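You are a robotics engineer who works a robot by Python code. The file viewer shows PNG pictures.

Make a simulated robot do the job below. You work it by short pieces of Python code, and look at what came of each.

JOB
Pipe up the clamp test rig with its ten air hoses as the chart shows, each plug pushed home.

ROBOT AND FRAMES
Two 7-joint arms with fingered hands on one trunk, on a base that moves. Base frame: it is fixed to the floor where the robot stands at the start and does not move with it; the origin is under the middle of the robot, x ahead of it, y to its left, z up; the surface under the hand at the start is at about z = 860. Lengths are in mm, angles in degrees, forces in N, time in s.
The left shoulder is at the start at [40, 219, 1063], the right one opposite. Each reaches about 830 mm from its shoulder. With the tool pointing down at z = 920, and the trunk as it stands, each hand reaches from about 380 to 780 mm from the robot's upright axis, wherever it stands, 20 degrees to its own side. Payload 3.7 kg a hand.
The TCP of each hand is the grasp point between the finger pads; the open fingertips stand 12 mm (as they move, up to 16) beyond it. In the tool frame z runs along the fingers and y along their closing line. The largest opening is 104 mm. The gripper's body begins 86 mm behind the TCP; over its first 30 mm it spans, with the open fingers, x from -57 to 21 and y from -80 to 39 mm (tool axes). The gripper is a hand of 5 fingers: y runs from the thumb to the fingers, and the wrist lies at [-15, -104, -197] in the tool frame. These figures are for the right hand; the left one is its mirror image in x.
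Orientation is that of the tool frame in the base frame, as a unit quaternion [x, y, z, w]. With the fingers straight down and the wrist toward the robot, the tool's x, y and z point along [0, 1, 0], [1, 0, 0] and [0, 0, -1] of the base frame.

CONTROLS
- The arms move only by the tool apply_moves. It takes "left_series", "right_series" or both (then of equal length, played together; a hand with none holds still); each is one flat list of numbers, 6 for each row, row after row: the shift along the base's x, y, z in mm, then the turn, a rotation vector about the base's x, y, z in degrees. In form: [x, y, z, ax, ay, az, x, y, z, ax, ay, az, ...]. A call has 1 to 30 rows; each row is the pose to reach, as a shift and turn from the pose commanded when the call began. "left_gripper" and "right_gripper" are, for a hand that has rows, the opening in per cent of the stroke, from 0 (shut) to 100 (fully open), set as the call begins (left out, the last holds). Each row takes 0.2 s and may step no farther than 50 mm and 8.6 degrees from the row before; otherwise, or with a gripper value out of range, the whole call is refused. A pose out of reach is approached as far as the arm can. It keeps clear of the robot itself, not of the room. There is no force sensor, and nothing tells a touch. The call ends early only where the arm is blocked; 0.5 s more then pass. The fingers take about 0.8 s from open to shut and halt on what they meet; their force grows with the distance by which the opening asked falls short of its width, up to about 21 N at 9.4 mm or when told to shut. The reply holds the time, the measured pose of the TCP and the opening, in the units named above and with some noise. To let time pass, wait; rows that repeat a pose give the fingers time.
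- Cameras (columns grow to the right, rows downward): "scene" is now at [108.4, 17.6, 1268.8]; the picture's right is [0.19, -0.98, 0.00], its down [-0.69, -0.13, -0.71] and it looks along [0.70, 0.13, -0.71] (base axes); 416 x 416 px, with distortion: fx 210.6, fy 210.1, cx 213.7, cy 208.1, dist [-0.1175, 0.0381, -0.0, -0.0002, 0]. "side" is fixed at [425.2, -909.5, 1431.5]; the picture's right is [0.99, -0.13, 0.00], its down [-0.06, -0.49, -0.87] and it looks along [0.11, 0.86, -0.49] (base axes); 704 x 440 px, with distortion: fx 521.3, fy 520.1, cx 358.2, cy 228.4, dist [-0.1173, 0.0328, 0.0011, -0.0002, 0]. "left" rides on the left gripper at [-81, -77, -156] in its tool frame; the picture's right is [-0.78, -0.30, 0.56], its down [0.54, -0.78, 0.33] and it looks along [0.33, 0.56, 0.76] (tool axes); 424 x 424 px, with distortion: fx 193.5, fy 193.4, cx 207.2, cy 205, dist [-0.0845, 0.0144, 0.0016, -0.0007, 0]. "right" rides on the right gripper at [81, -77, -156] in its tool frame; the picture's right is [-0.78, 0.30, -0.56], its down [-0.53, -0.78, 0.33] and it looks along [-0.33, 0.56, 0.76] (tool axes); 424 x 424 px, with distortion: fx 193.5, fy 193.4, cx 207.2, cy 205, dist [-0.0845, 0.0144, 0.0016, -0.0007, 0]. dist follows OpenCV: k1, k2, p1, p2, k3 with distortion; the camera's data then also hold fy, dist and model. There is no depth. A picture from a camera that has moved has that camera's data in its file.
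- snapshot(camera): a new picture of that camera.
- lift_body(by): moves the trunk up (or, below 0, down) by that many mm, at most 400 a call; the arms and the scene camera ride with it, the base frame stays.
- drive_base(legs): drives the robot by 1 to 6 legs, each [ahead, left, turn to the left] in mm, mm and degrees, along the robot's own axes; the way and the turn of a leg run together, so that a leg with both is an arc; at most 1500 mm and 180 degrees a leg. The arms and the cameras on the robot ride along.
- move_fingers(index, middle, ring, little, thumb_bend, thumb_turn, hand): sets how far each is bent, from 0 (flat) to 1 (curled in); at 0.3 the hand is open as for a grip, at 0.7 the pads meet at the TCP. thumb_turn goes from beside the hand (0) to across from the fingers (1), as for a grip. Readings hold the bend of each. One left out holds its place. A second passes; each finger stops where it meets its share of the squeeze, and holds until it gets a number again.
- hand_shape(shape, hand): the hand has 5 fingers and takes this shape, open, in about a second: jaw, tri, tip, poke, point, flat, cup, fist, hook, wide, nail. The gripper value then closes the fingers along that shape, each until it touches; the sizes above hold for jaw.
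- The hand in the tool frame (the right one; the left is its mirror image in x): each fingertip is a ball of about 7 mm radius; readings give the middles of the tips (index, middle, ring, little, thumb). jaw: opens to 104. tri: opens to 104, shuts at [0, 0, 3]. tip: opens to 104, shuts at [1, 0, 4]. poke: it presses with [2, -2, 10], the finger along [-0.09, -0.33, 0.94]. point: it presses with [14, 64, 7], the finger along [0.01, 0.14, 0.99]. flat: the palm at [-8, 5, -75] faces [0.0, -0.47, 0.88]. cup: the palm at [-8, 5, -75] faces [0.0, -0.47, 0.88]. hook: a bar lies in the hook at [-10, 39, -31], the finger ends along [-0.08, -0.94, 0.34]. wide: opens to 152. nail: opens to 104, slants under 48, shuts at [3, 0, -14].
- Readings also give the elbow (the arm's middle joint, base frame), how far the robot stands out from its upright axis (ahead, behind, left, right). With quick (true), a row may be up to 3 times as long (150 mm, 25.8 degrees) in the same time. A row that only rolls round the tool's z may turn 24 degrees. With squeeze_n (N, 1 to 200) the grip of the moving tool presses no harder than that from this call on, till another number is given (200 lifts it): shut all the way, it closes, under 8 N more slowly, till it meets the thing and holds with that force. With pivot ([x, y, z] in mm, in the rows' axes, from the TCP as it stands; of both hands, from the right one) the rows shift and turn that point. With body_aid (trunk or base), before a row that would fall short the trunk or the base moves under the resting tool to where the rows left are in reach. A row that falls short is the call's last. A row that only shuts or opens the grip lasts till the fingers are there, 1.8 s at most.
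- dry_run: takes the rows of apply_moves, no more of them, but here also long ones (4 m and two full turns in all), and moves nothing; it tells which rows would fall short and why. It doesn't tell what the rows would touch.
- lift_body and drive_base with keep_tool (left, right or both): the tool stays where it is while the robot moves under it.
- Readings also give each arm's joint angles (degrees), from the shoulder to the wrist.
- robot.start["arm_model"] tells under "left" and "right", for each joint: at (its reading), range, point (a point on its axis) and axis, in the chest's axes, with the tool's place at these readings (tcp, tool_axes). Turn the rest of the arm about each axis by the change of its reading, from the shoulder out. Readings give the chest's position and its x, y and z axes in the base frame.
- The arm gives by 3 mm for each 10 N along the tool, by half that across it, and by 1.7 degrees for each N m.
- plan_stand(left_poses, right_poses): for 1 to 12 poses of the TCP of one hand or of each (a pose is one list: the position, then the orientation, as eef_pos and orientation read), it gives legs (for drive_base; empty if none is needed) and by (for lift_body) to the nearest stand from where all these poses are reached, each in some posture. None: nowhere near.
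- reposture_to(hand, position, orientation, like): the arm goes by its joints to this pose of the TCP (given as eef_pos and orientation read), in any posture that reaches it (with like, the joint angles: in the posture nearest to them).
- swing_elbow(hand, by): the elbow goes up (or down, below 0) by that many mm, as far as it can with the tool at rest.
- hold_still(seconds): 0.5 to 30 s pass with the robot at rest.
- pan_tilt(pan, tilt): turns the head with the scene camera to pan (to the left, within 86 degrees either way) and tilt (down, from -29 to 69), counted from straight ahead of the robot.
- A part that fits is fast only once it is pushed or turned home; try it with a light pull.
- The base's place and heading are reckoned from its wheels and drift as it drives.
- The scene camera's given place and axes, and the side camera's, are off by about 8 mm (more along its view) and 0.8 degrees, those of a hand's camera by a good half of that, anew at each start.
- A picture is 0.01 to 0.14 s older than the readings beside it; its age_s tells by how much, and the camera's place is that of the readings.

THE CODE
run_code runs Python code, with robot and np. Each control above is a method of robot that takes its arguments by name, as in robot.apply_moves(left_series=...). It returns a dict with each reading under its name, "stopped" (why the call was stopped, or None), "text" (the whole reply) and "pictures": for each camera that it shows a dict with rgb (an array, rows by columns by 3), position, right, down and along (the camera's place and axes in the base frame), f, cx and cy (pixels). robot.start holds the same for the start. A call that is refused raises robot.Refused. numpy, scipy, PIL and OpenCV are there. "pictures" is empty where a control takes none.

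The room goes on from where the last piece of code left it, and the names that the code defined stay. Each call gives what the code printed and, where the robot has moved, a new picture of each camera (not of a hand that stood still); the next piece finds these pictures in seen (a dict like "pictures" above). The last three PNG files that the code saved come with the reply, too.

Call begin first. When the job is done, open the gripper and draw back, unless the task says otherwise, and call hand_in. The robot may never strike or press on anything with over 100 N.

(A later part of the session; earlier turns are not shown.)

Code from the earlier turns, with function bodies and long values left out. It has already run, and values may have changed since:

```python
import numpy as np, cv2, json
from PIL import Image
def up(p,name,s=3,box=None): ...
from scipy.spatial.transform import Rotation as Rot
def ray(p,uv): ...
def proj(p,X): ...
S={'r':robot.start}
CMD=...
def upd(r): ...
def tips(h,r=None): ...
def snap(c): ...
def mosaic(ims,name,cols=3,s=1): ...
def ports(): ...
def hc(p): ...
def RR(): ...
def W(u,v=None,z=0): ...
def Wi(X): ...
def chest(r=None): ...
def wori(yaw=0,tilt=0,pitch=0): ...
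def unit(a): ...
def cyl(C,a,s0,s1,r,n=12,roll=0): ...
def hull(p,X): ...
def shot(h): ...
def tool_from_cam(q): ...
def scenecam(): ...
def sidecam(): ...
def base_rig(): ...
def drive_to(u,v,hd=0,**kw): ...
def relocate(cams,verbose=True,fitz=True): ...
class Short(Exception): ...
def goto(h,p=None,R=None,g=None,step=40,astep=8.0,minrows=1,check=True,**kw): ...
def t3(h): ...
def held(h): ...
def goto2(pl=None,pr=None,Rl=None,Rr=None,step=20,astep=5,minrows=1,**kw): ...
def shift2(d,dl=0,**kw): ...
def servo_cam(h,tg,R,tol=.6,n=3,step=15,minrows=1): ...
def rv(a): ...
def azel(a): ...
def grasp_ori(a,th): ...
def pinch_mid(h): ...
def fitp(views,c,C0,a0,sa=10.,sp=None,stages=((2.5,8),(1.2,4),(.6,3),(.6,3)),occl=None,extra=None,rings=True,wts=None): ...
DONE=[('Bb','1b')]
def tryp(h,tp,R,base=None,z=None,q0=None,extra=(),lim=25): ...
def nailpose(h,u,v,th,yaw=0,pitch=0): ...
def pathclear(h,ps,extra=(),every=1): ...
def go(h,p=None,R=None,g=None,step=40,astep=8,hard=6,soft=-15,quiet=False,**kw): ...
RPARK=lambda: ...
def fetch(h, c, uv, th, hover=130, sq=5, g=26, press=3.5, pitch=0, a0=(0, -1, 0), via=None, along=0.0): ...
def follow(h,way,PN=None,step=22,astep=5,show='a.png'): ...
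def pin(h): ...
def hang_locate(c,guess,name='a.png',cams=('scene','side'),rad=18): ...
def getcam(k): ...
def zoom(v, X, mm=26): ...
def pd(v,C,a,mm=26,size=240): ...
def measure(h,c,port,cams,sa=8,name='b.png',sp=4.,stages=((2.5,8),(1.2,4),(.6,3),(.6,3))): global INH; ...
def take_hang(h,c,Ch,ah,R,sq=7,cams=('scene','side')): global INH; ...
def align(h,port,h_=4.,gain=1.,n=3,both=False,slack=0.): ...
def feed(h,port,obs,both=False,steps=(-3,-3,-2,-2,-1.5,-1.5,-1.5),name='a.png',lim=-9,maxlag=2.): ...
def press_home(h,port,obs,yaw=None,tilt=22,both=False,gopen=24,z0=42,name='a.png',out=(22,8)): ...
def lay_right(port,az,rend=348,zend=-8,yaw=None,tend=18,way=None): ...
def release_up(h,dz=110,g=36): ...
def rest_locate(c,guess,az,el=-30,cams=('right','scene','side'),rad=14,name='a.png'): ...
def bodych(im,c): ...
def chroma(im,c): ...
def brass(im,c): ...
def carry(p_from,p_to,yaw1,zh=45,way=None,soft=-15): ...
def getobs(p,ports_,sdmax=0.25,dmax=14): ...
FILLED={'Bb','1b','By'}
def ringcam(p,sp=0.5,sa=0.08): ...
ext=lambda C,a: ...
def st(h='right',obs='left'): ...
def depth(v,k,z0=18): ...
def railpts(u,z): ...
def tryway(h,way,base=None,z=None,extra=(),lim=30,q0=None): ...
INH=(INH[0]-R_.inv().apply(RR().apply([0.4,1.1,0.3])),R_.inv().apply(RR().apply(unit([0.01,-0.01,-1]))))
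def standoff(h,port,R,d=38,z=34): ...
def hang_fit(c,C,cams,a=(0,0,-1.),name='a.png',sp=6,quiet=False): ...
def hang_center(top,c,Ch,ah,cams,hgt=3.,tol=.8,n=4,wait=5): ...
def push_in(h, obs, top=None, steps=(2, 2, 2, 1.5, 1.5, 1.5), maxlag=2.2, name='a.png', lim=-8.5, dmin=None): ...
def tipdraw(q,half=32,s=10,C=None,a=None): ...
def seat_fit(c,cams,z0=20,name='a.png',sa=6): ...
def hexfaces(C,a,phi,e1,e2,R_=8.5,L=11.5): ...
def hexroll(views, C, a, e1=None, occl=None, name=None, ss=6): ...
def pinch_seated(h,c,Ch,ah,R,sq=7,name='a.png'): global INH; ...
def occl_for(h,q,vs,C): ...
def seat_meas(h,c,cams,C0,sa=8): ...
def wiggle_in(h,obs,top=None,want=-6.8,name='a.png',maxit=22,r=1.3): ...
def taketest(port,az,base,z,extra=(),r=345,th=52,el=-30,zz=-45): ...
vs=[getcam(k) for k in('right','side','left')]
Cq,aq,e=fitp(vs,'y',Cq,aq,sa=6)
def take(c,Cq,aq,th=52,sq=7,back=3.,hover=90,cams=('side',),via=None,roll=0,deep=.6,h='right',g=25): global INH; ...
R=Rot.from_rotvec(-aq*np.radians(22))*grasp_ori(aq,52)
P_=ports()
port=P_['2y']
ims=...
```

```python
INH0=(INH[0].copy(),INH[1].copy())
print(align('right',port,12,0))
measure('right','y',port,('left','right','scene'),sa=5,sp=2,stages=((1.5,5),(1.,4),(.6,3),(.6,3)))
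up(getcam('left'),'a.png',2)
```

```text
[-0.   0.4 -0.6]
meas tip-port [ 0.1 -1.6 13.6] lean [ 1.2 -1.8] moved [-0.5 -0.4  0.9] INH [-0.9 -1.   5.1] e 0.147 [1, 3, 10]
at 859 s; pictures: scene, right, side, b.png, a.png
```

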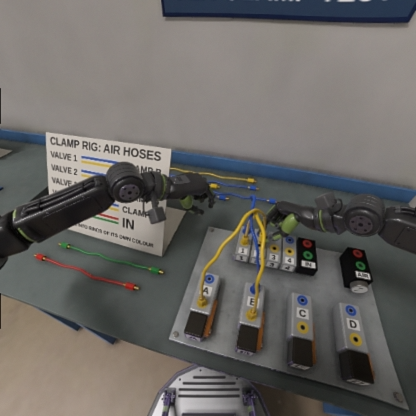

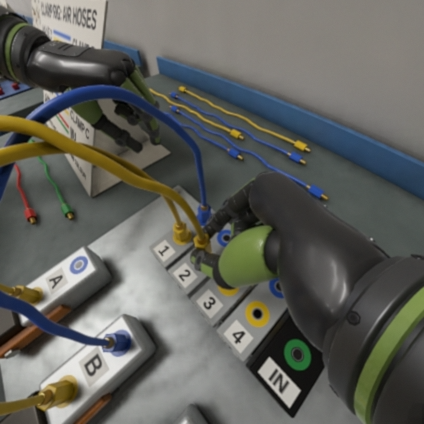

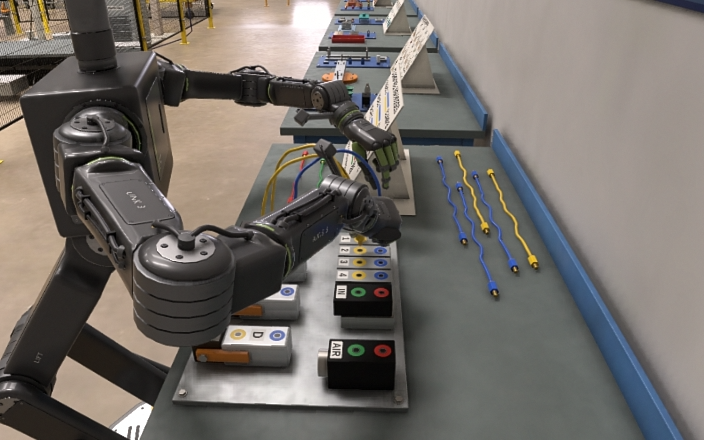

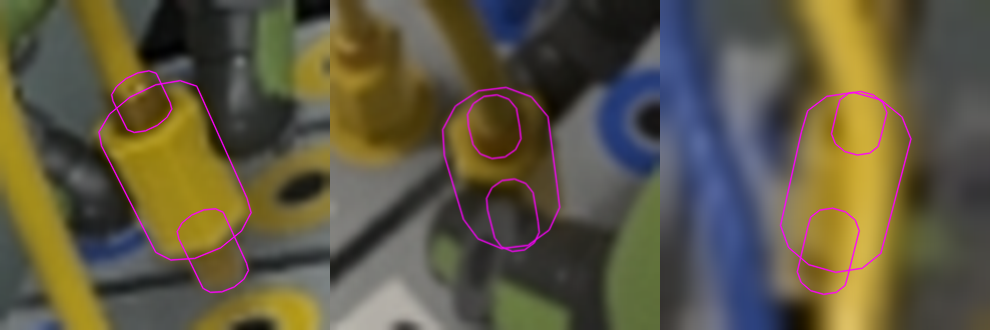

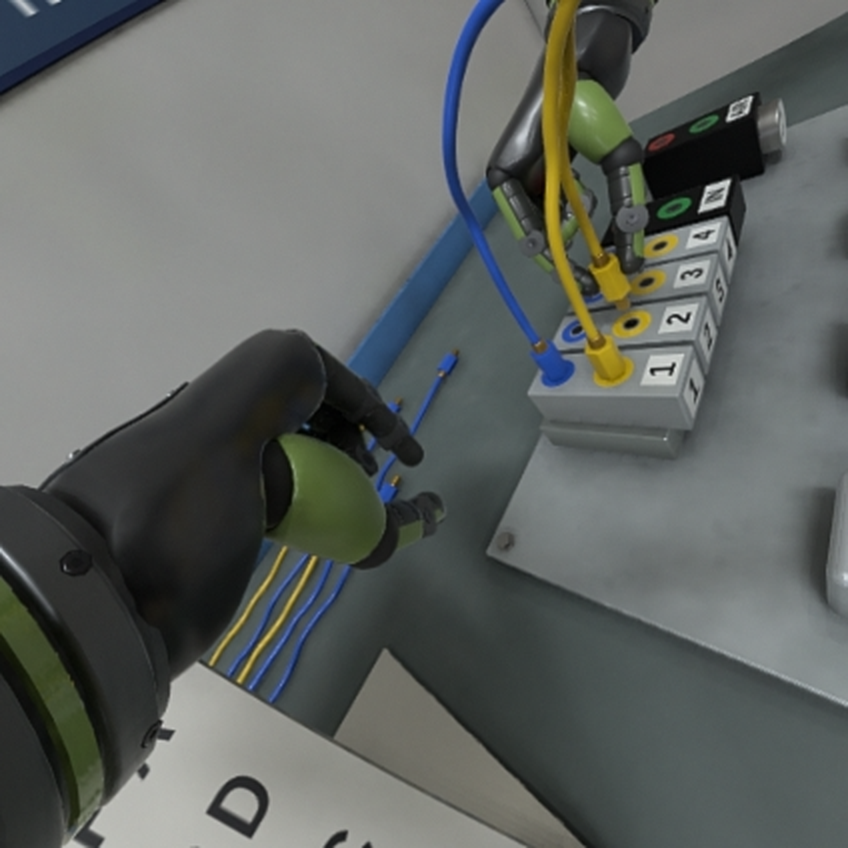

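```python
def wiggle_in(h,obs,top=None,want=-6.6,name='a.png',maxit=22,r=1.2,LG=2.7):
    q=getcam(h); t,R=tool_from_cam(q); off=CMD[h][0]-t; C=t+R.apply(INH[0]); z0=C[2]; zt=0; T=tips(h); d0=np.linalg.norm(T[0]-T[4]); log=[]; ims=[]
    pat=[(0,0),(0,1),(0,-1),(1,0),(-1,0),(1,1),(-1,-1),(1,-1),(-1,1)]; k=0; lag=0; ctr=port.copy(); dep0=99
    for it in range(maxit):
        dep=(C-port)[2]-24
        if lag>LG-.8 and dep<want: break
        if lag>LG-.8 and dep>dep0-.5:
            k+=1
            if k>=len(pat): break
        elif k: ctr=ctr+RR().apply([*pat[k],0])*r*.6; k=0
        dep0=dep; X=C+24*R.apply(INH[1])*np.clip((dep+2)/2,0,1)
        e=np.clip((ctr+RR().apply([*pat[k],0])*r-X)*[1,1,0]*.7,-2,2); dz=np.clip(LG-lag,-1,2.)
        if top:
            wz=(C[2]-z0)-(1.2 if lag<1 else 0); goto2(*[CMD[x][0]+(e+[0,0,-dz] if x==h else [0,0,wz-zt]) for x in('left','right')]); zt=wz
        else: goto(h,CMD[h][0]+e+[0,0,-dz],press=True)
        q=getcam(h); t,R=tool_from_cam(q); C=t+R.apply(INH[0]); lag=(t+off-CMD[h][0])[2]; T=tips(h); d=np.linalg.norm(T[0]-T[4])
        log.append(f"{rv(C-port-[0,0,24])} l{lag:.1f} d{d:.1f}")
        ims.append(np.vstack([pd(v,C,np.array([0,0,-1.]),size=220) for v in [q]+[getcam(x) for x in obs]]))
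        if (C-port)[2]-24<-9 or d<d0-2.2: break
    print('in:',' | '.join(log))
    if name: ims=[ims[0],ims[len(ims)//2],ims[-1]]; mosaic(ims,name,len(ims))
    return round(float((C-port)[2]-24),1),round(float(lag),1),round(float(d),1)
INH=INH0
measure('right','y',port,('left','right'),sa=4,sp=2,stages=((1.5,5),(1.,4),(.6,3),(.6,3)),name=None)
print(align('right',port,4,.6))
C1,a1=measure('right','y',port,('left','right'),sa=2,sp=1,stages=((1.,4),(.6,3),(.6,3)))
if np.linalg.norm((C1+24*a1-port)[:2])<2: print(align('right',port,2.5,0,n=2)); print(wiggle_in('right',('left',)))
```

```text
meas tip-port [-0.1 -1.4 13.6] lean [ 0.5 -2.2] moved [-0.4 -0.1  1. ] INH [-0.7 -0.7  5.2] e 0.13 [1, 3]
[ 0.5 -0.3  0.7]
meas tip-port [ 0.3 -0.4  3.2] lean [ 1.3 -2.8] moved [ 0.4  0.2 -0.1] INH [-0.8 -0.3  5.3] e 0.095 [0, 3]
[-0.3  0.   0.7]
in: [-1.6  1.5 -0.2] l0.0 d24.7 | [-0.4  1.2 -1.7] l0.5 d24.7 | [-0.2  0.5 -2.6] l1.6 d24.7 | [-0.   0.7 -3.3] l2.0 d23.7 | [ 0.4  0.2 -3.7] l2.3 d23.7 | [-0.1  0.4 -4.3] l2.1 d23.7 | [ 0.4  0.7 -4.9] l2.1 d25.8 | [ 0.   0.9 -5.5] l2.1 d25.8 | [-0.3  1.  -6.1] l2.1 d25.8 | [-0.4  0.4 -6.2] l2.6 d24.7 | [ 0.2  1.  -6.5] l2.5 d24.5 | [ 0.2  0.9 -6.4] l2.7 d24.5 | [ 1.   0.5 -6.7] l2.4 d24.8
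(-6.7, 2.4, 24.8)
at 867 s; pictures: scene, right, side, b.png, a.png
```

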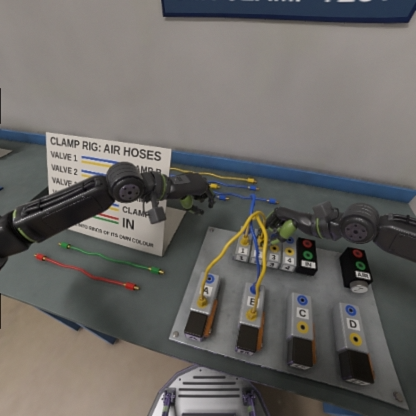

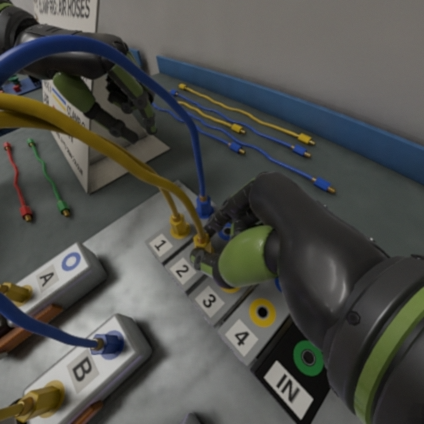

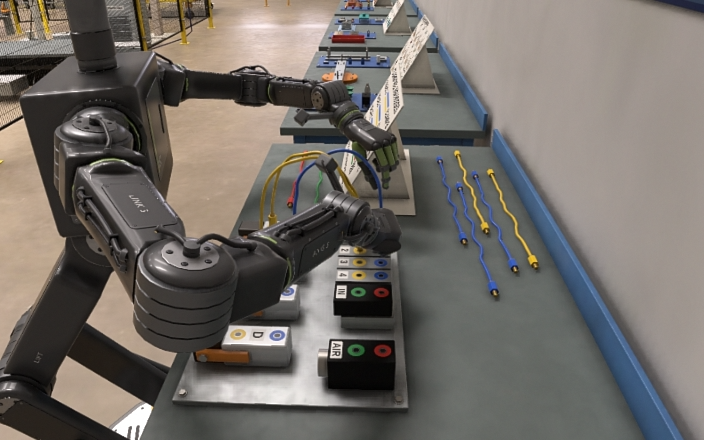

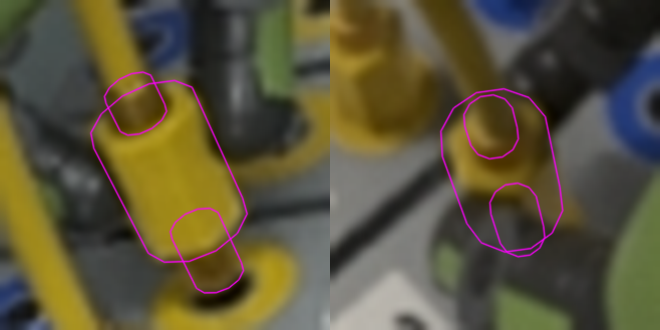

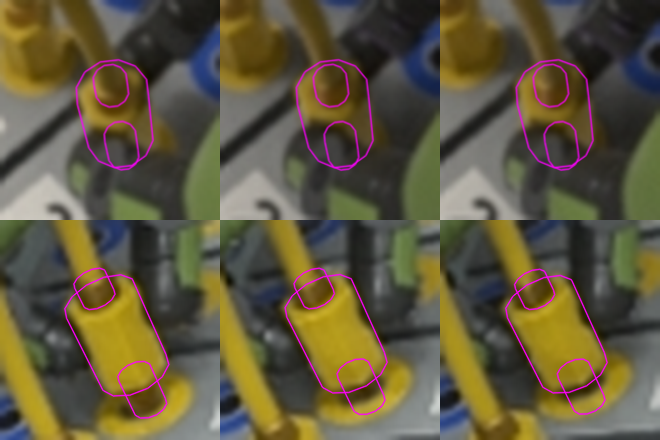

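```python
press_home('right',port,'left',yaw=28,tilt=26,gopen=23)
```

```text
press [(41.5, 3.1), (40.3, 4.9), (39.2, 6.8), (36.0, 5.6), (34.7, 6.3), (34.6, 8.2), (34.0, 9.6)] op 0.0 i [0.5 5.6 4.9] m [ -7.9  -3.  -56.6] t [  1.5 -10.1   4.5]
at 882 s; pictures: scene, right, side, a.png
```

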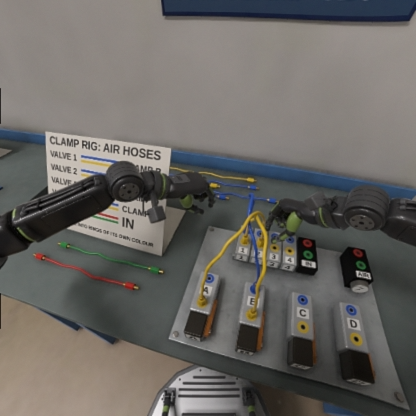

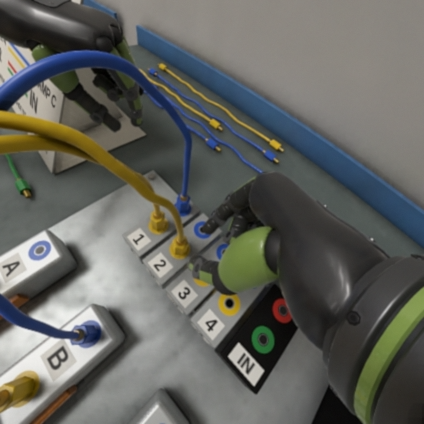

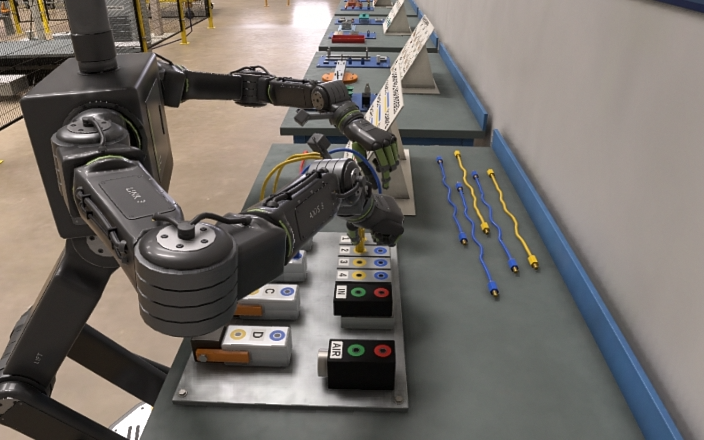

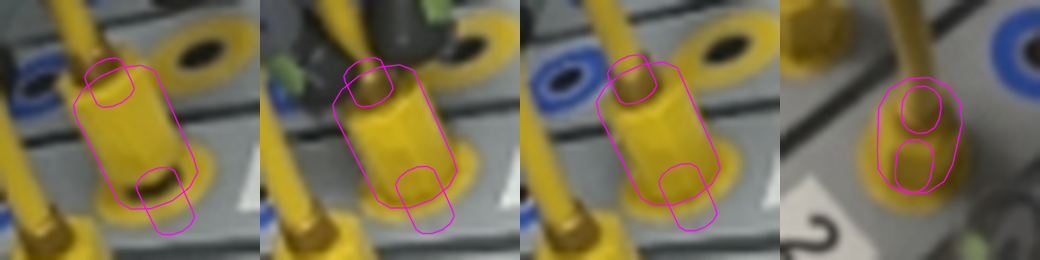

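```python
FILLED.add('2y'); DONE.append(('Ay','2y'))
go('right',CMD['right'][0]+RR().apply([50,-70,40]),soft=-40)
go('left',W(-60,135,150),wori(-35,-5,10)); go('left',W(-200,260,230),wori(-15,-25))
go('right',W(120,-150,130),wori(10,15))
upd(robot.hand_shape(shape='nail',hand='right')); goto('right',g=26,minrows=2)
liftB3=[(266,3,-57,0,14),(262,-15,-5,0,-6),(255,-40,60,0,-22),(245,-50,150,8,-36),(230,-40,250,22,-48),(210,-10,340,38,-58),(190,30,400,48,-63),(150,70,510,50,-65),(0,80,510,50,-65),(-155,68,510,50,-65)]
print(base_rig(),chest()[0]); tryway('right',liftB3,q0=S['r']['right_joint angles'])
for b in[None,(-560,20,10),(-600,50,0)]:
    print(b); tryway('right',liftB3[-1:],b,1150)
    for yaw in(15,-10,-30): print(' left at Ab',yaw,tryp('left',ports()['Ab']+[0,0,19],wori(yaw,-25),base=b,z=1150,q0=S['r']['left_joint angles'],lim=40))
```

```text
(np.float64(-497.6486582430112), np.float64(-19.495535360875714), np.float64(14.856139793854828)) [  97.4  -11.7 1171.7]
(266, 3, -57, 0, 14) table:knuck17 [77, 12, -90, 28, 72, -40, 44]
(262, -15, -5, 0, -6) clear [85, 8, -99, 29, 65, -56, 46]
(255, -40, 60, 0, -22) clear [92, 6, -104, 31, 62, -70, 41]
(245, -50, 150, 8, -36) clear [101, 8, -107, 40, 59, -78, 31]
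(230, -40, 250, 22, -48) clear [111, 11, -108, 52, 58, -79, 19]
(210, -10, 340, 38, -58) clear [120, 12, -106, 60, 58, -76, 6]
(190, 30, 400, 48, -63) clear [125, 10, -104, 60, 60, -72, -3]
(150, 70, 510, 50, -65) clear [132, -4, -98, 36, 67, -75, -20]
(0, 80, 510, 50, -65) clear [143, 4, -94, 71, 71, -93, 0]
(-155, 68, 510, 50, -65) clear [154, 3, -84, 87, 83, -109, 13]
None
(-155, 68, 510, 50, -65) clear [154, 3, -84, 87, 82, -109, 13]
 left at Ab 15 Ay2y:thumb8 j4=140
 left at Ab -10 Ay2y:thumb23 j4=134
 left at Ab -30 Ay2y:thumb37 j4=125
(-560, 20, 10)
(-155, 68, 510, 50, -65) clear [146, 8, -81, 83, 73, -105, 2]
 left at Ab 15 Ay2y:thumb8 j4=129
 left at Ab -10 Ay2y:thumb23 j4=123
 left at Ab -30 Ay2y:thumb37 j4=114
(-600, 50, 0)
(-155, 68, 510, 50, -65) clear [143, 5, -81, 77, 71, -94, -4]
 left at Ab 15 Ay2y:thumb8 j4=126
 left at Ab -10 Ay2y:thumb23 j4=121
 left at Ab -30 Ay2y:thumb37 j4=113
at 891 s; pictures: scene, right, left, side
```

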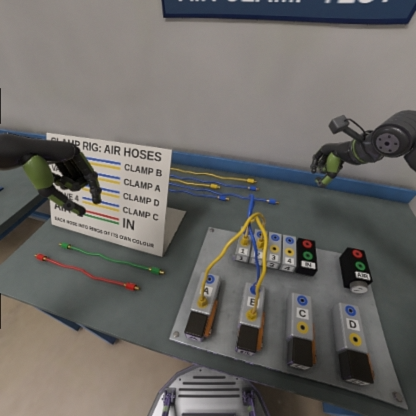

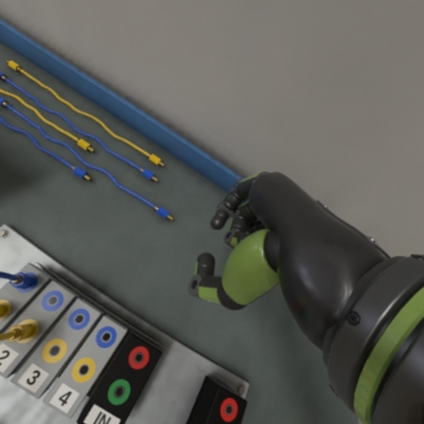

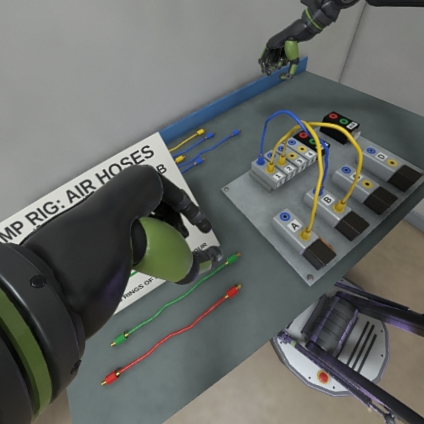

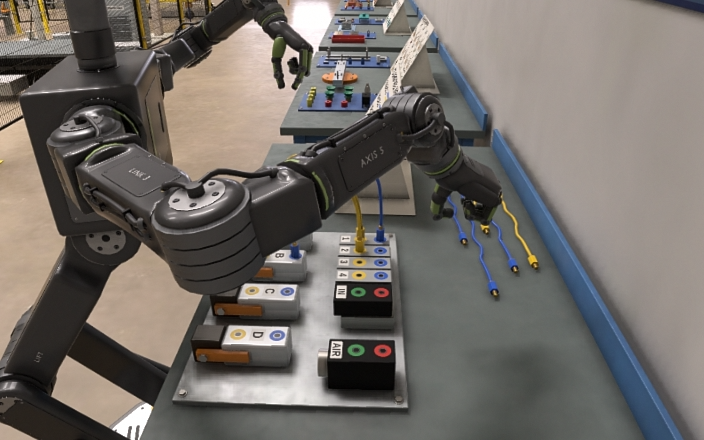

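```python
fetch('right','b',(266,3),14,g=24,hover=120)
```

```text
plug [268.8   7.9 -57. ] (np.float64(-88.5), np.float64(-0.0)) [ 0.3  0.1 -0. ] 0.262
down [-1.  -1.   2.2] -2.4
op 12.1 i [  3.8  13.3 -14.6] m [ -7.8  -1.8 -56.5] t [  3.2 -13.7 -14.7]
op 12.0 i [  3.8  13.3 -14.6] m [ -7.8  -1.8 -56.5] t [  3.2 -13.7 -14.7]
at 900 s; pictures: scene, right, side, a.png
```

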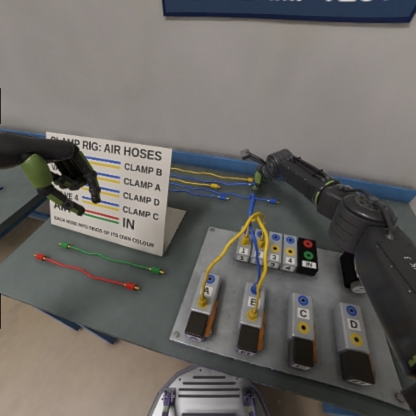

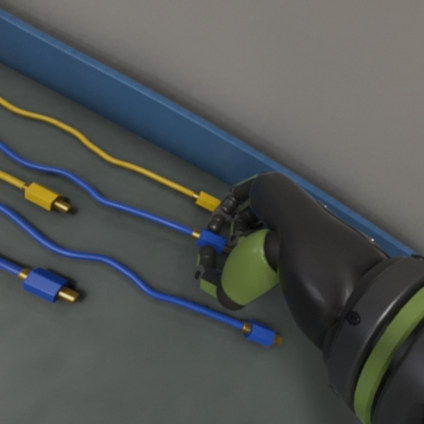

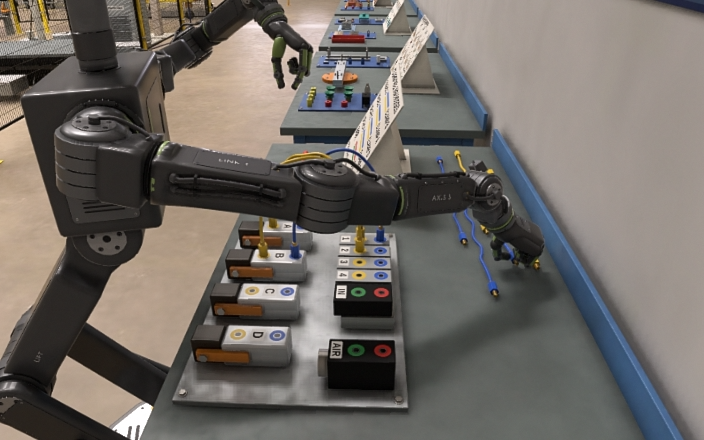

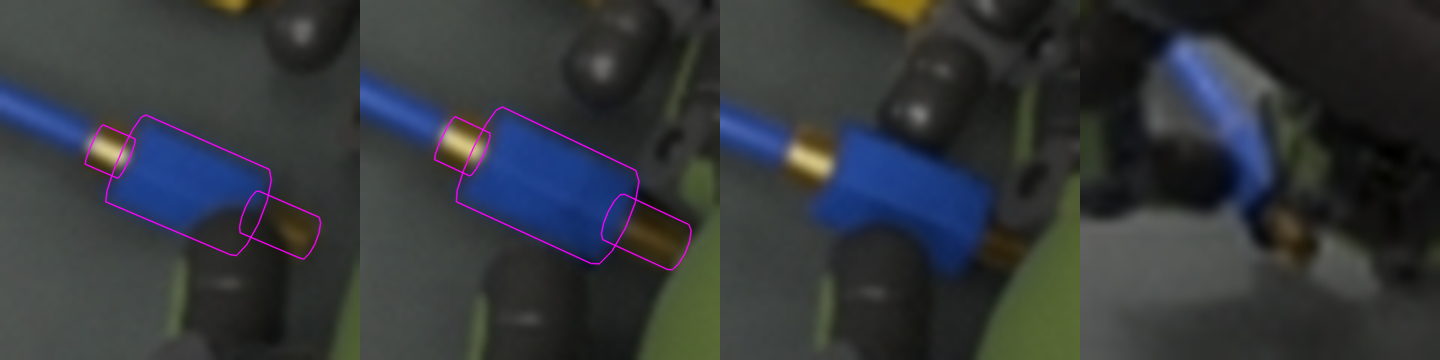

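```python
follow('right',[(267,-10,0,0,-6),(265,-30,65,0,-22),(262,-45,150,10,-36),(258,-40,250,25,-48),(252,-20,330,38,-57),(245,10,385,46,-62)],show='a.png')
upd(robot.hold_still(seconds=1))
follow('right',[(240,20,410,48,-64),(215,40,460,50,-65),(150,75,515,50,-65)],step=10,show=None)
P_=ports(); port=P_['Ab']
follow('right',[(-100,85,515,50,-65)],step=14,show=None)
drive_to(-570,20,10,keep_tool='right')
relocate([scenecam(),hc(shot('left')),sidecam()])
go('right',CMD['right'][0]+(port+[0,0,50]-RR().apply([-3,2,-439])-pin('right')),step=6)
RL=wori(-15,-25); go('left',standoff('left',port,RL,110,80),RL,g=30); go('left',standoff('left',port,RL,48,38),RL,step=20)
upd(robot.hold_still(seconds=10)); print(t3('right'))
```

```text
27.0 28.8 28.8 27.2 28.1 28.7 
28.7 28.7 28.7 
27.2 
base [-563.4   24.1    9.7]
relocate [6, 3, 13] [ 1.6  0.6 -0.1  0. ] 4.9
relocate [7, 3, 13] [ 0. -0. -0. -0.] 5.3
op 11.1 i [  2.8  11.5 -13.7] m [ -7.9  -4.5 -53. ] t [  3.  -13.2 -15.1]
at 942 s; pictures: scene, right, left, side, a.png
```

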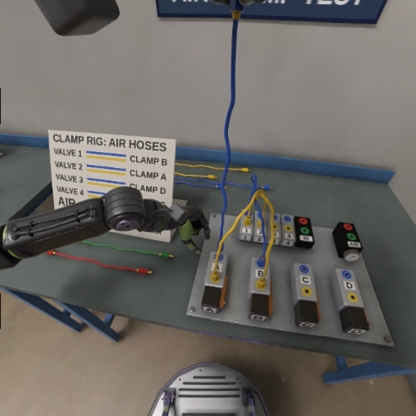

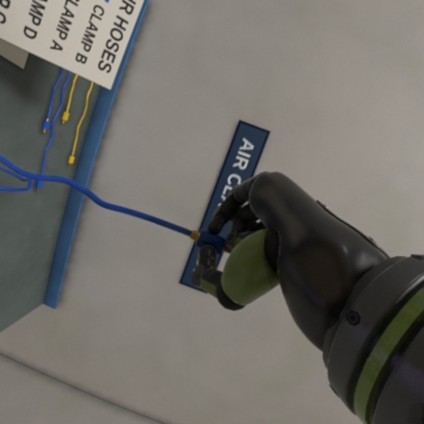

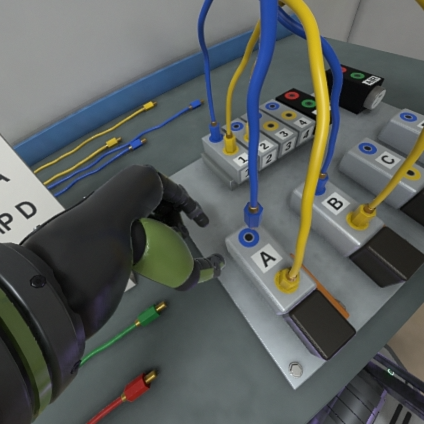

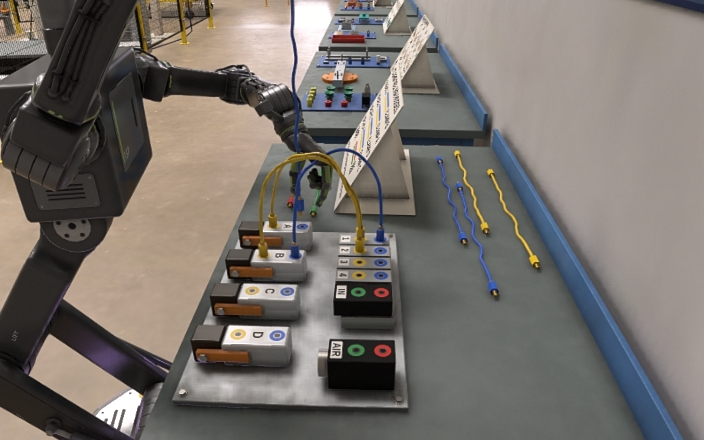

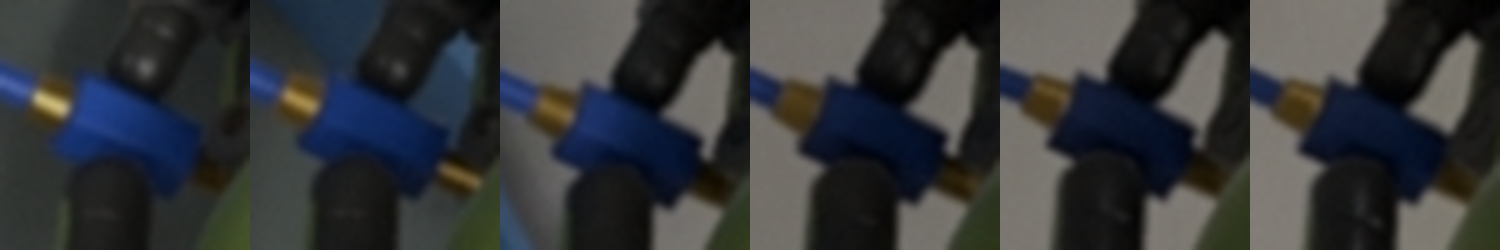

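```python
for i in range(2):
    Ch,ah=hang_fit('b',port+[0,0,50],('left','scene'),sp=10); upd(robot.hold_still(seconds=.5))
ph=hexroll([getcam(k) for k in('left','scene')],Ch,ah,name='b.png')
Image.fromarray(pd(getcam('side'),Ch,ah,40,300)).save('c.png')
```

```text
tip-port [ 1.3 -3.4 28.9] lean [ 4.4 -2.1] 0.278 [4, 7]
tip-port [ 1.4 -3.5 28.9] lean [ 4.5 -2.4] 0.278 [4, 7]
flat at 27.0 [(27.0, 22.5), (-12.0, 2.7)]
at 943 s; pictures: scene, side, a.png, b.png, c.png
```

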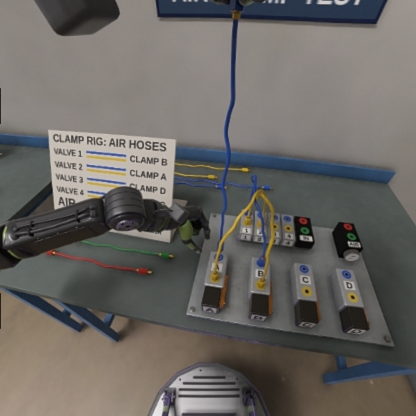

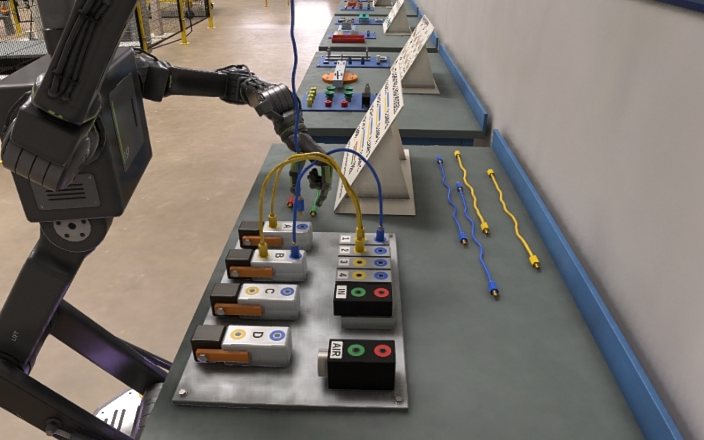

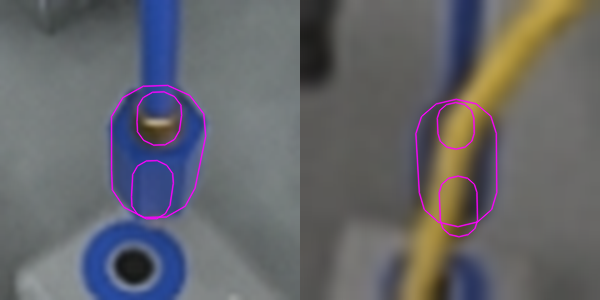

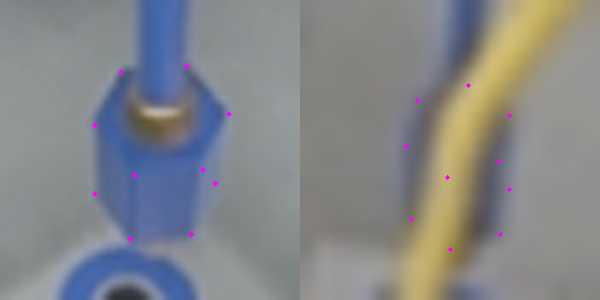

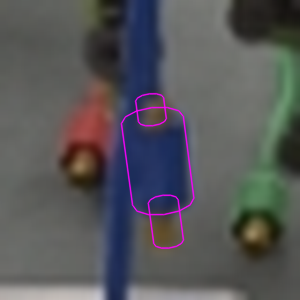

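```python
RL=wori(-31,-25)
go('left',standoff('left',port,RL,42,58),RL,step=15); upd(robot.hold_still(seconds=1))
for i in range(2):
    Ch,ah=hang_fit('b',Ch,('left','side'),sp=4,name='c.png'); upd(robot.hold_still(seconds=.5))
pinch_seated('left','b',Ch,ah,RL,sq=8,name='a.png')
INH[0][1]=pinch_mid('left')[1]
print(align('left',port,10,.7,both=True)); INH0=(INH[0].copy(),INH[1].copy())
measure('left','b',port,('left','side'),sa=2,sp=1.2,stages=((1.2,4),(.6,3),(.6,3)));
```

```text
tip-port [-0.3 -2.5 28.3] lean [ 1.6 -0.7] 0.222 [2, 13]
tip-port [-0.3 -2.5 28.4] lean [ 1.6 -0.7] 0.221 [2, 13]
resid [ 0.1 -0.1 -0. ]
op 11.1 i [-0.6  9.4  4.3] m [  7.5  -3.8 -56.7] t [  0.  -14.5   3.2]
tips [ 7.2 -6.9 54. ] [-12.8   6.3  54.8] d 23.9
[-0.1 -0.1  0.7]
meas tip-port [-18.7   0.4   9.2] lean [-23.3  -3.9] moved [-8.9  1.9 -2.2] INH [ -1.8 -11.1   9.2] e 0.405 [4, 13]
at 951 s; pictures: scene, right, left, side, c.png, a.png, b.png
```

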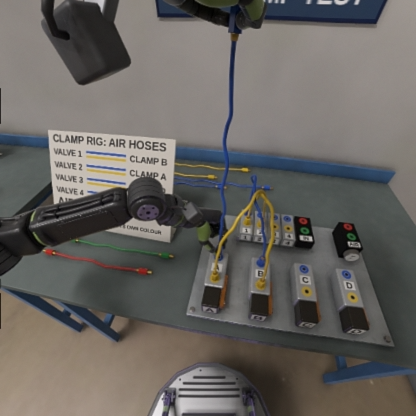

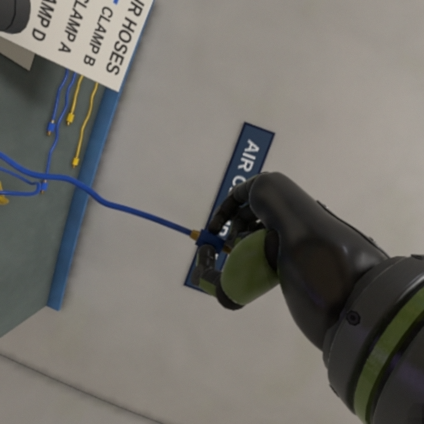

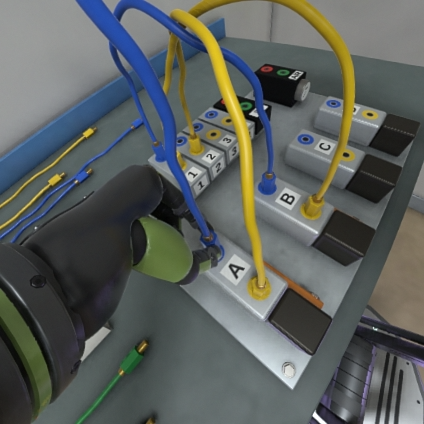

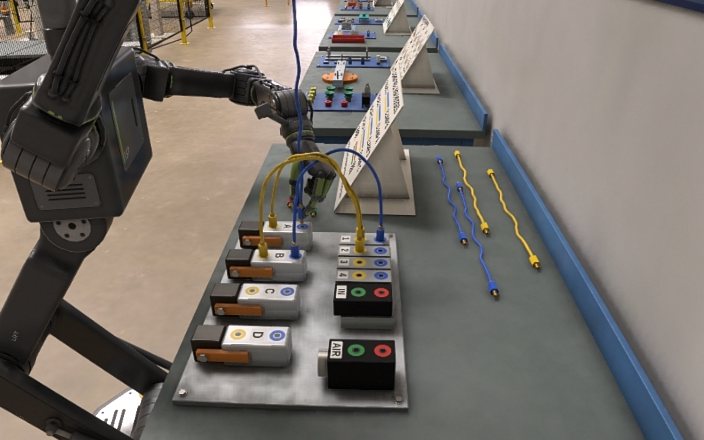

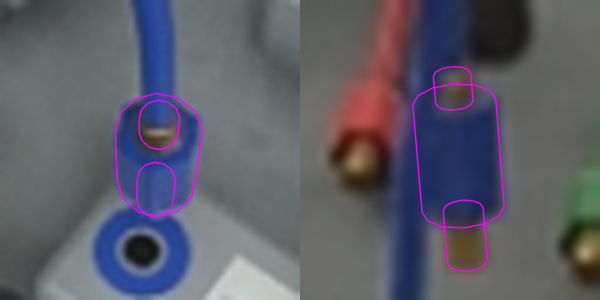

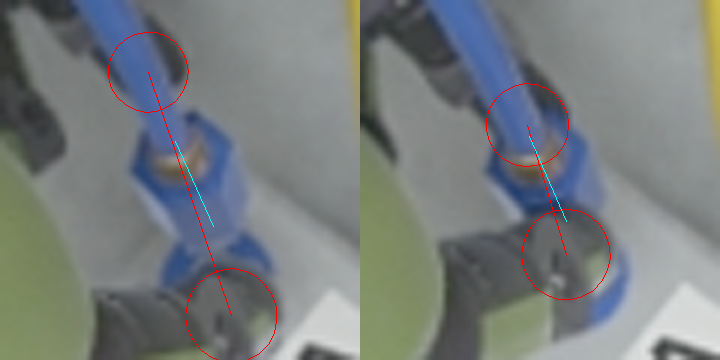

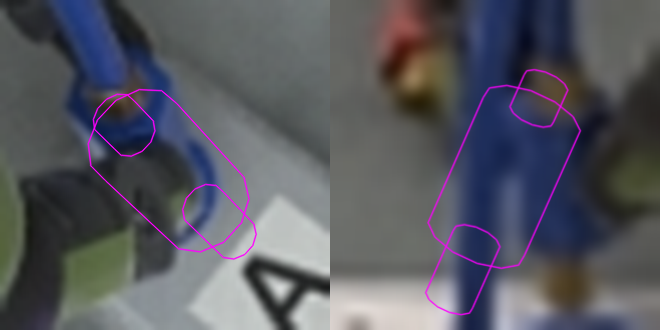

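```python
INH=(INH0[0].copy(),INH0[1].copy())
def occ_px(v,poly,d=300.):
    return np.array([v['position']+d*unit(np.ravel(ray(v,np.array(p,float)))[-3:]) for p in poly])
def measure(h,c,port,cams,sa=3,name='b.png',sp=1.5,stages=((1.2,4),(.6,3),(.6,3)),mask={},lim=3.5):
    global INH
    q=getcam(h); t,R=tool_from_cam(q); C=t+R.apply(INH[0]); a=R.apply(INH[1])
    vs=[q if k==h else getcam(k) for k in cams]; occ=occl_for(h,q,vs,C)
    for k,v,o in zip(cams,vs,occ):
        for m in mask.get(k,[]): o.append(m if np.shape(m)[1]==3 else occ_px(v,m))
    C1,a1,e=fitp(vs,c,C,a,sa=sa,sp=np.array([sp]*3),occl=occ,stages=stages)
    ok=np.linalg.norm(C1-C)<lim and np.degrees(np.arccos(min(1,a1@a)))<lim*2.6
    if ok: INH=(R.inv().apply(C1-t),R.inv().apply(a1))
    print('meas' if ok else 'REJECTED','tip-port',rv(C1+24*a1-port),'lean',rv(a1)[:2]*57.3,'moved',rv(C1-C),'was tip',rv(C+24*a-port),'e',round(e,3),[(v.get('fit') or [0])[0] for v in vs])
    if name: mosaic([pd(v,C1,a1,size=330) for v in vs],name,len(vs))
    return (C1,a1) if ok else (C,a)
MK={'side':[[(285,195),(298.3,195),(297.8,240),(285,240)]]}
measure('left','b',port,('left','side'),sa=2,sp=1.2,mask=MK);
```

```text
meas tip-port [0.  1.6 9.2] lean [0.4 2.9] moved [-0.1  0.3  0. ] was tip [ 0.2 -0.1  9.2] e 0.188 [4, 13]
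at 951 s; pictures: b.png
```

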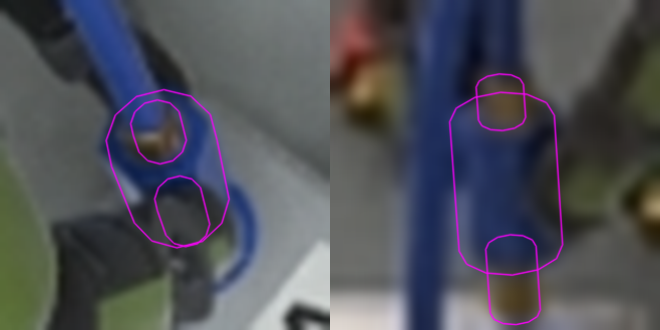

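```python
INH=(INH[0]*.4+INH0[0]*.6,unit(INH[1]*.4+INH0[1]*.6))
print(align('left',port,2.5,0,both=True,slack=.5))
res=wiggle_in('left',('side',),top='right'); print(res)
```

```text
[ 0.5 -0.3 -0.2]
in: [ 0.3 -0.4  0.3] l-0.4 d25.2 | [-0.3 -1.3 -0.4] l0.9 d24.2 | [ 0.  -0.8 -0.6] l2.5 d24.2 | [-0.   0.4 -0.6] l2.7 d23.3 | [-0.6 -0.5 -0.6] l2.8 d23.3 | [-0.4 -0.2 -0.5] l2.8 d24.0 | [-0.7 -0.4 -0.4] l2.8 d24.0 | [ 0.5  0.9 -0.9] l2.2 d24.0 | [ 1.1  0.6 -0.4] l3.2 d24.7 | [ 0.7  0.8 -0.1] l3.0 d24.7 | [0.6 0.6 0. ] l2.8 d24.8 | [ 0.7 -0.2  0.2] l2.8 d24.8 | [ 0.3 -0.2  0.1] l2.6 d23.4 | [ 1.7  0.6 -0. ] l2.6 d23.4 | [-0.7 -0.3  0.1] l2.9 d23.4 | [ 0.5 -0.8 -0.1] l2.4 d23.4 | [0.1 0.4 0.1] l2.9 d23.4
(0.1, 2.9, 23.4)
at 965 s; pictures: scene, right, left, side, a.png
```

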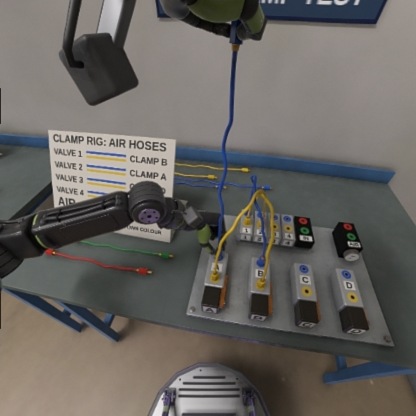

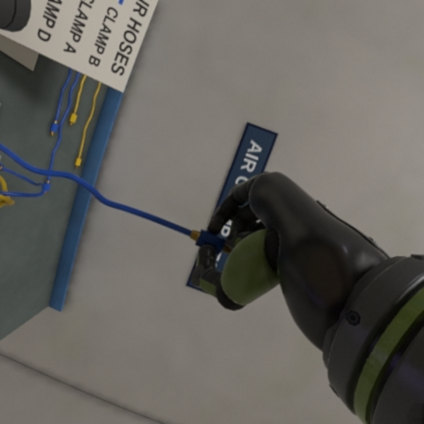

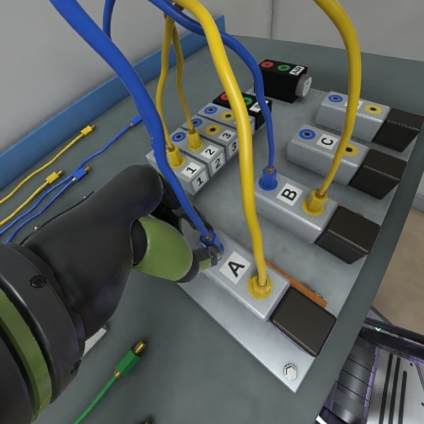

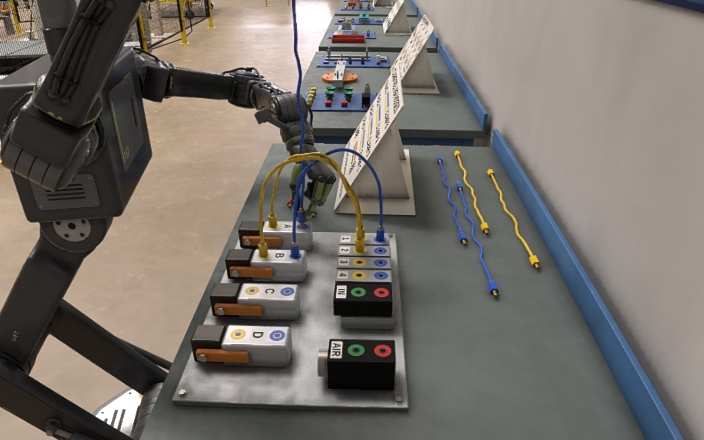

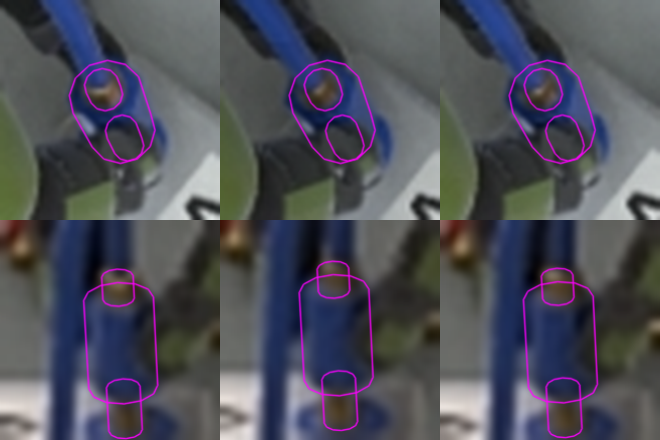

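```python
goto('left',CMD['left'][0]+[0,0,2.0],press=True)
def avgcam(k,n=4):
    v=getcam(k); A=[v['rgb'].astype(float)]+[(snap(k))['rgb'].astype(float) for i in range(n-1)]; v=dict(v); v['rgb']=np.mean(A,0).round().astype(np.uint8); return v
def portview(v,mm=16,size=440,C=None,a=None,gam=.7):
    hp=int(np.clip(round(mm*v['f']/((port-v['position'])@v['along'])),6,40)); s=size/(2*hp); u=proj(v,port+[0,0,4])[0].astype(int); b=u-hp
    g=np.clip((v['rgb'][b[1]:b[1]+2*hp,b[0]:b[0]+2*hp]/255.)**gam*255,0,255).astype(np.uint8); im=cv2.resize(g,(size,size),interpolation=cv2.INTER_CUBIC).copy()
    f=lambda X:np.round((proj(v,X)-b+.5)*s).astype(np.int32); an=np.linspace(0,2*np.pi,40)
    for r_ in(4,12.5): cv2.polylines(im,[f(port+r_*np.c_[np.cos(an),np.sin(an),0*an])],True,(255,0,0),1)
    if C is not None: cv2.polylines(im,[np.round((hull(v,cyl(C,a,11.5,24,4,16))-b+.5)*s).astype(np.int32)],True,(255,0,255),1)
    return im
ims=[portview(avgcam(k)) for k in('side','scene','left')]
shift2(np.array([0,0,7.]),step=4); upd(robot.hold_still(seconds=.5))
q=getcam('left'); t,R=tool_from_cam(q); C=t+R.apply(INH[0]); a=R.apply(INH[1]); print(rv(C+24*a-port))
ims+=[portview(avgcam(k),C=C,a=a) for k in('side','scene','left')]
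mosaic(ims,'a.png',3)
```

```text
[0.6 1.4 5.7]
at 967 s; pictures: scene, right, left, side, a.png
```

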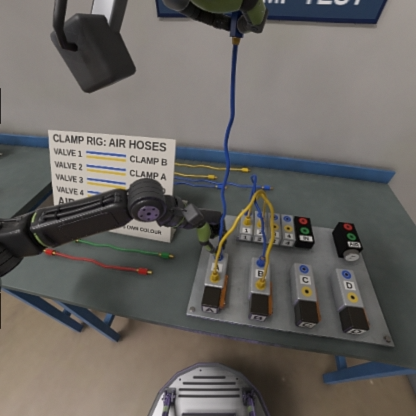

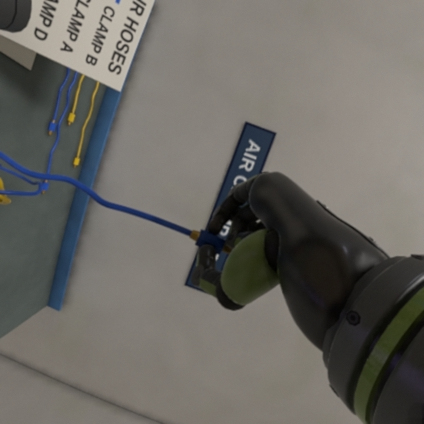

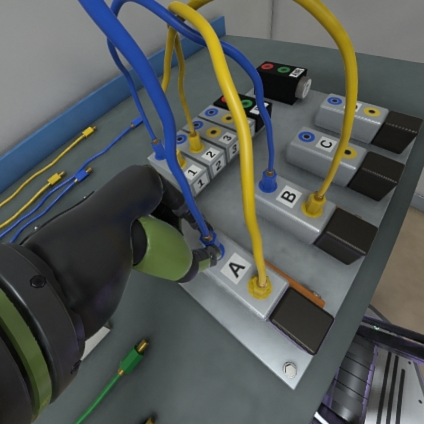

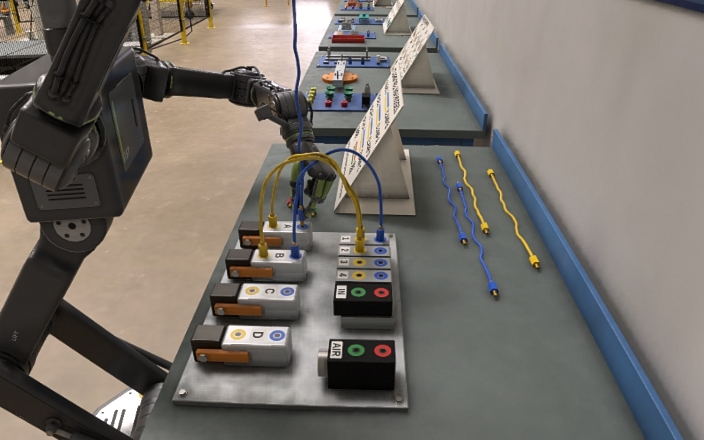

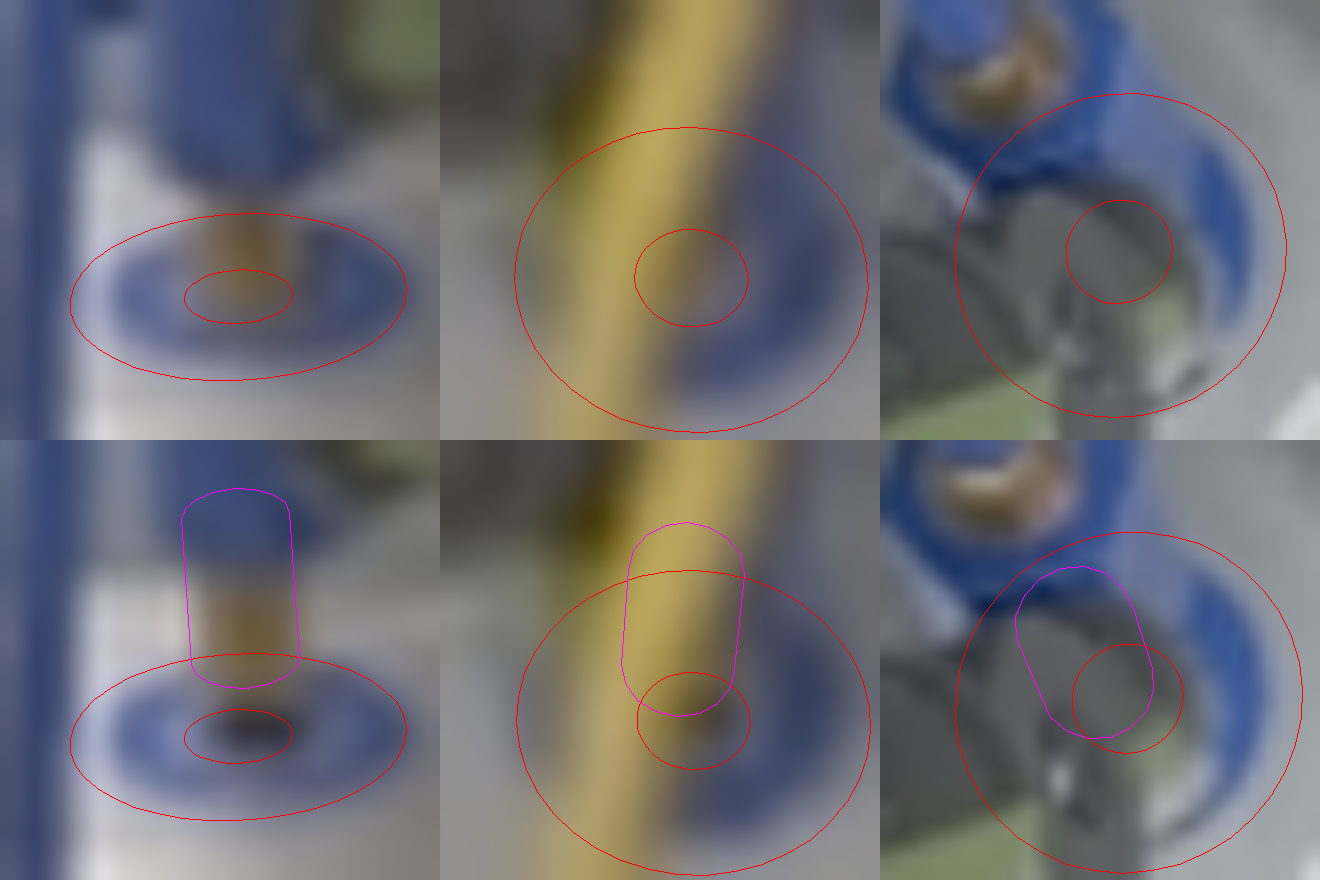

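```python
def peck(h,top=None,c0=(0,0),r=1.4,n=13,down=3.2):
    global INH
    pat=[(0,0)]+[(r*np.cos(x),r*np.sin(x)) for x in np.radians([90,270,30,210,150,330])]+[(1.8*r*np.cos(x),1.8*r*np.sin(x)) for x in np.radians([60,240,120,300,0,180])]
    log=[]
    def mv(d,dt=None):
        if top: goto2(*[CMD[x][0]+(d if x==h else np.array([0,0,d[2] if dt is None else dt])) for x in('left','right')])
        else: goto(h,CMD[h][0]+d,press=True)
    def tipnow_():
        q=getcam(h); t,R=tool_from_cam(q); return t+R.apply(INH[0]+24*INH[1]),t,R
    for o in pat[:n]:
        tg=port+RR().apply([c0[0]+o[0],c0[1]+o[1],2.])
        for i in range(4):
            tp,t,R=tipnow_(); e=tg-tp
            if np.linalg.norm(e[:2])<.5 and abs(e[2])<1: break
            mv(e*(1 if i==0 else .7))
        tp,t,R=tipnow_(); p0=rv(tp-port); dz=p0[2]+down
        mv(np.array([0,0,-dz/2])); mv(np.array([0,0,-dz/2]),-max(0,dz/2-1.5)); tp,t,R=tipnow_(); z=(tp-port)[2]; T=tips(h); log.append(f'{p0[:2]}->{rv(tp-port)} d{np.linalg.norm(T[0]-T[4]):.0f}')
        if z<-1.45:
            print('peck IN',' | '.join(log)); sh=(port-tp)*[1,1,0]; INH=(INH[0],unit(INH[1]*24+R.inv().apply(sh))); return True
        if not held(h): break
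        mv(np.array([0,0,dz/2]),max(0,dz/2-1.5)); mv(np.array([0,0,dz/2]))
    print('peck failed',' | '.join(log)); return False
ok=peck('left','right',c0=(1.2,.8))
mosaic([portview(avgcam(k,2)) for k in('side','left')],'b.png',2)
```

```text
peck IN [1.4 1.4]->[ 0.6  1.2 -2.4] d26
at 969 s; pictures: scene, right, left, side, b.png
```

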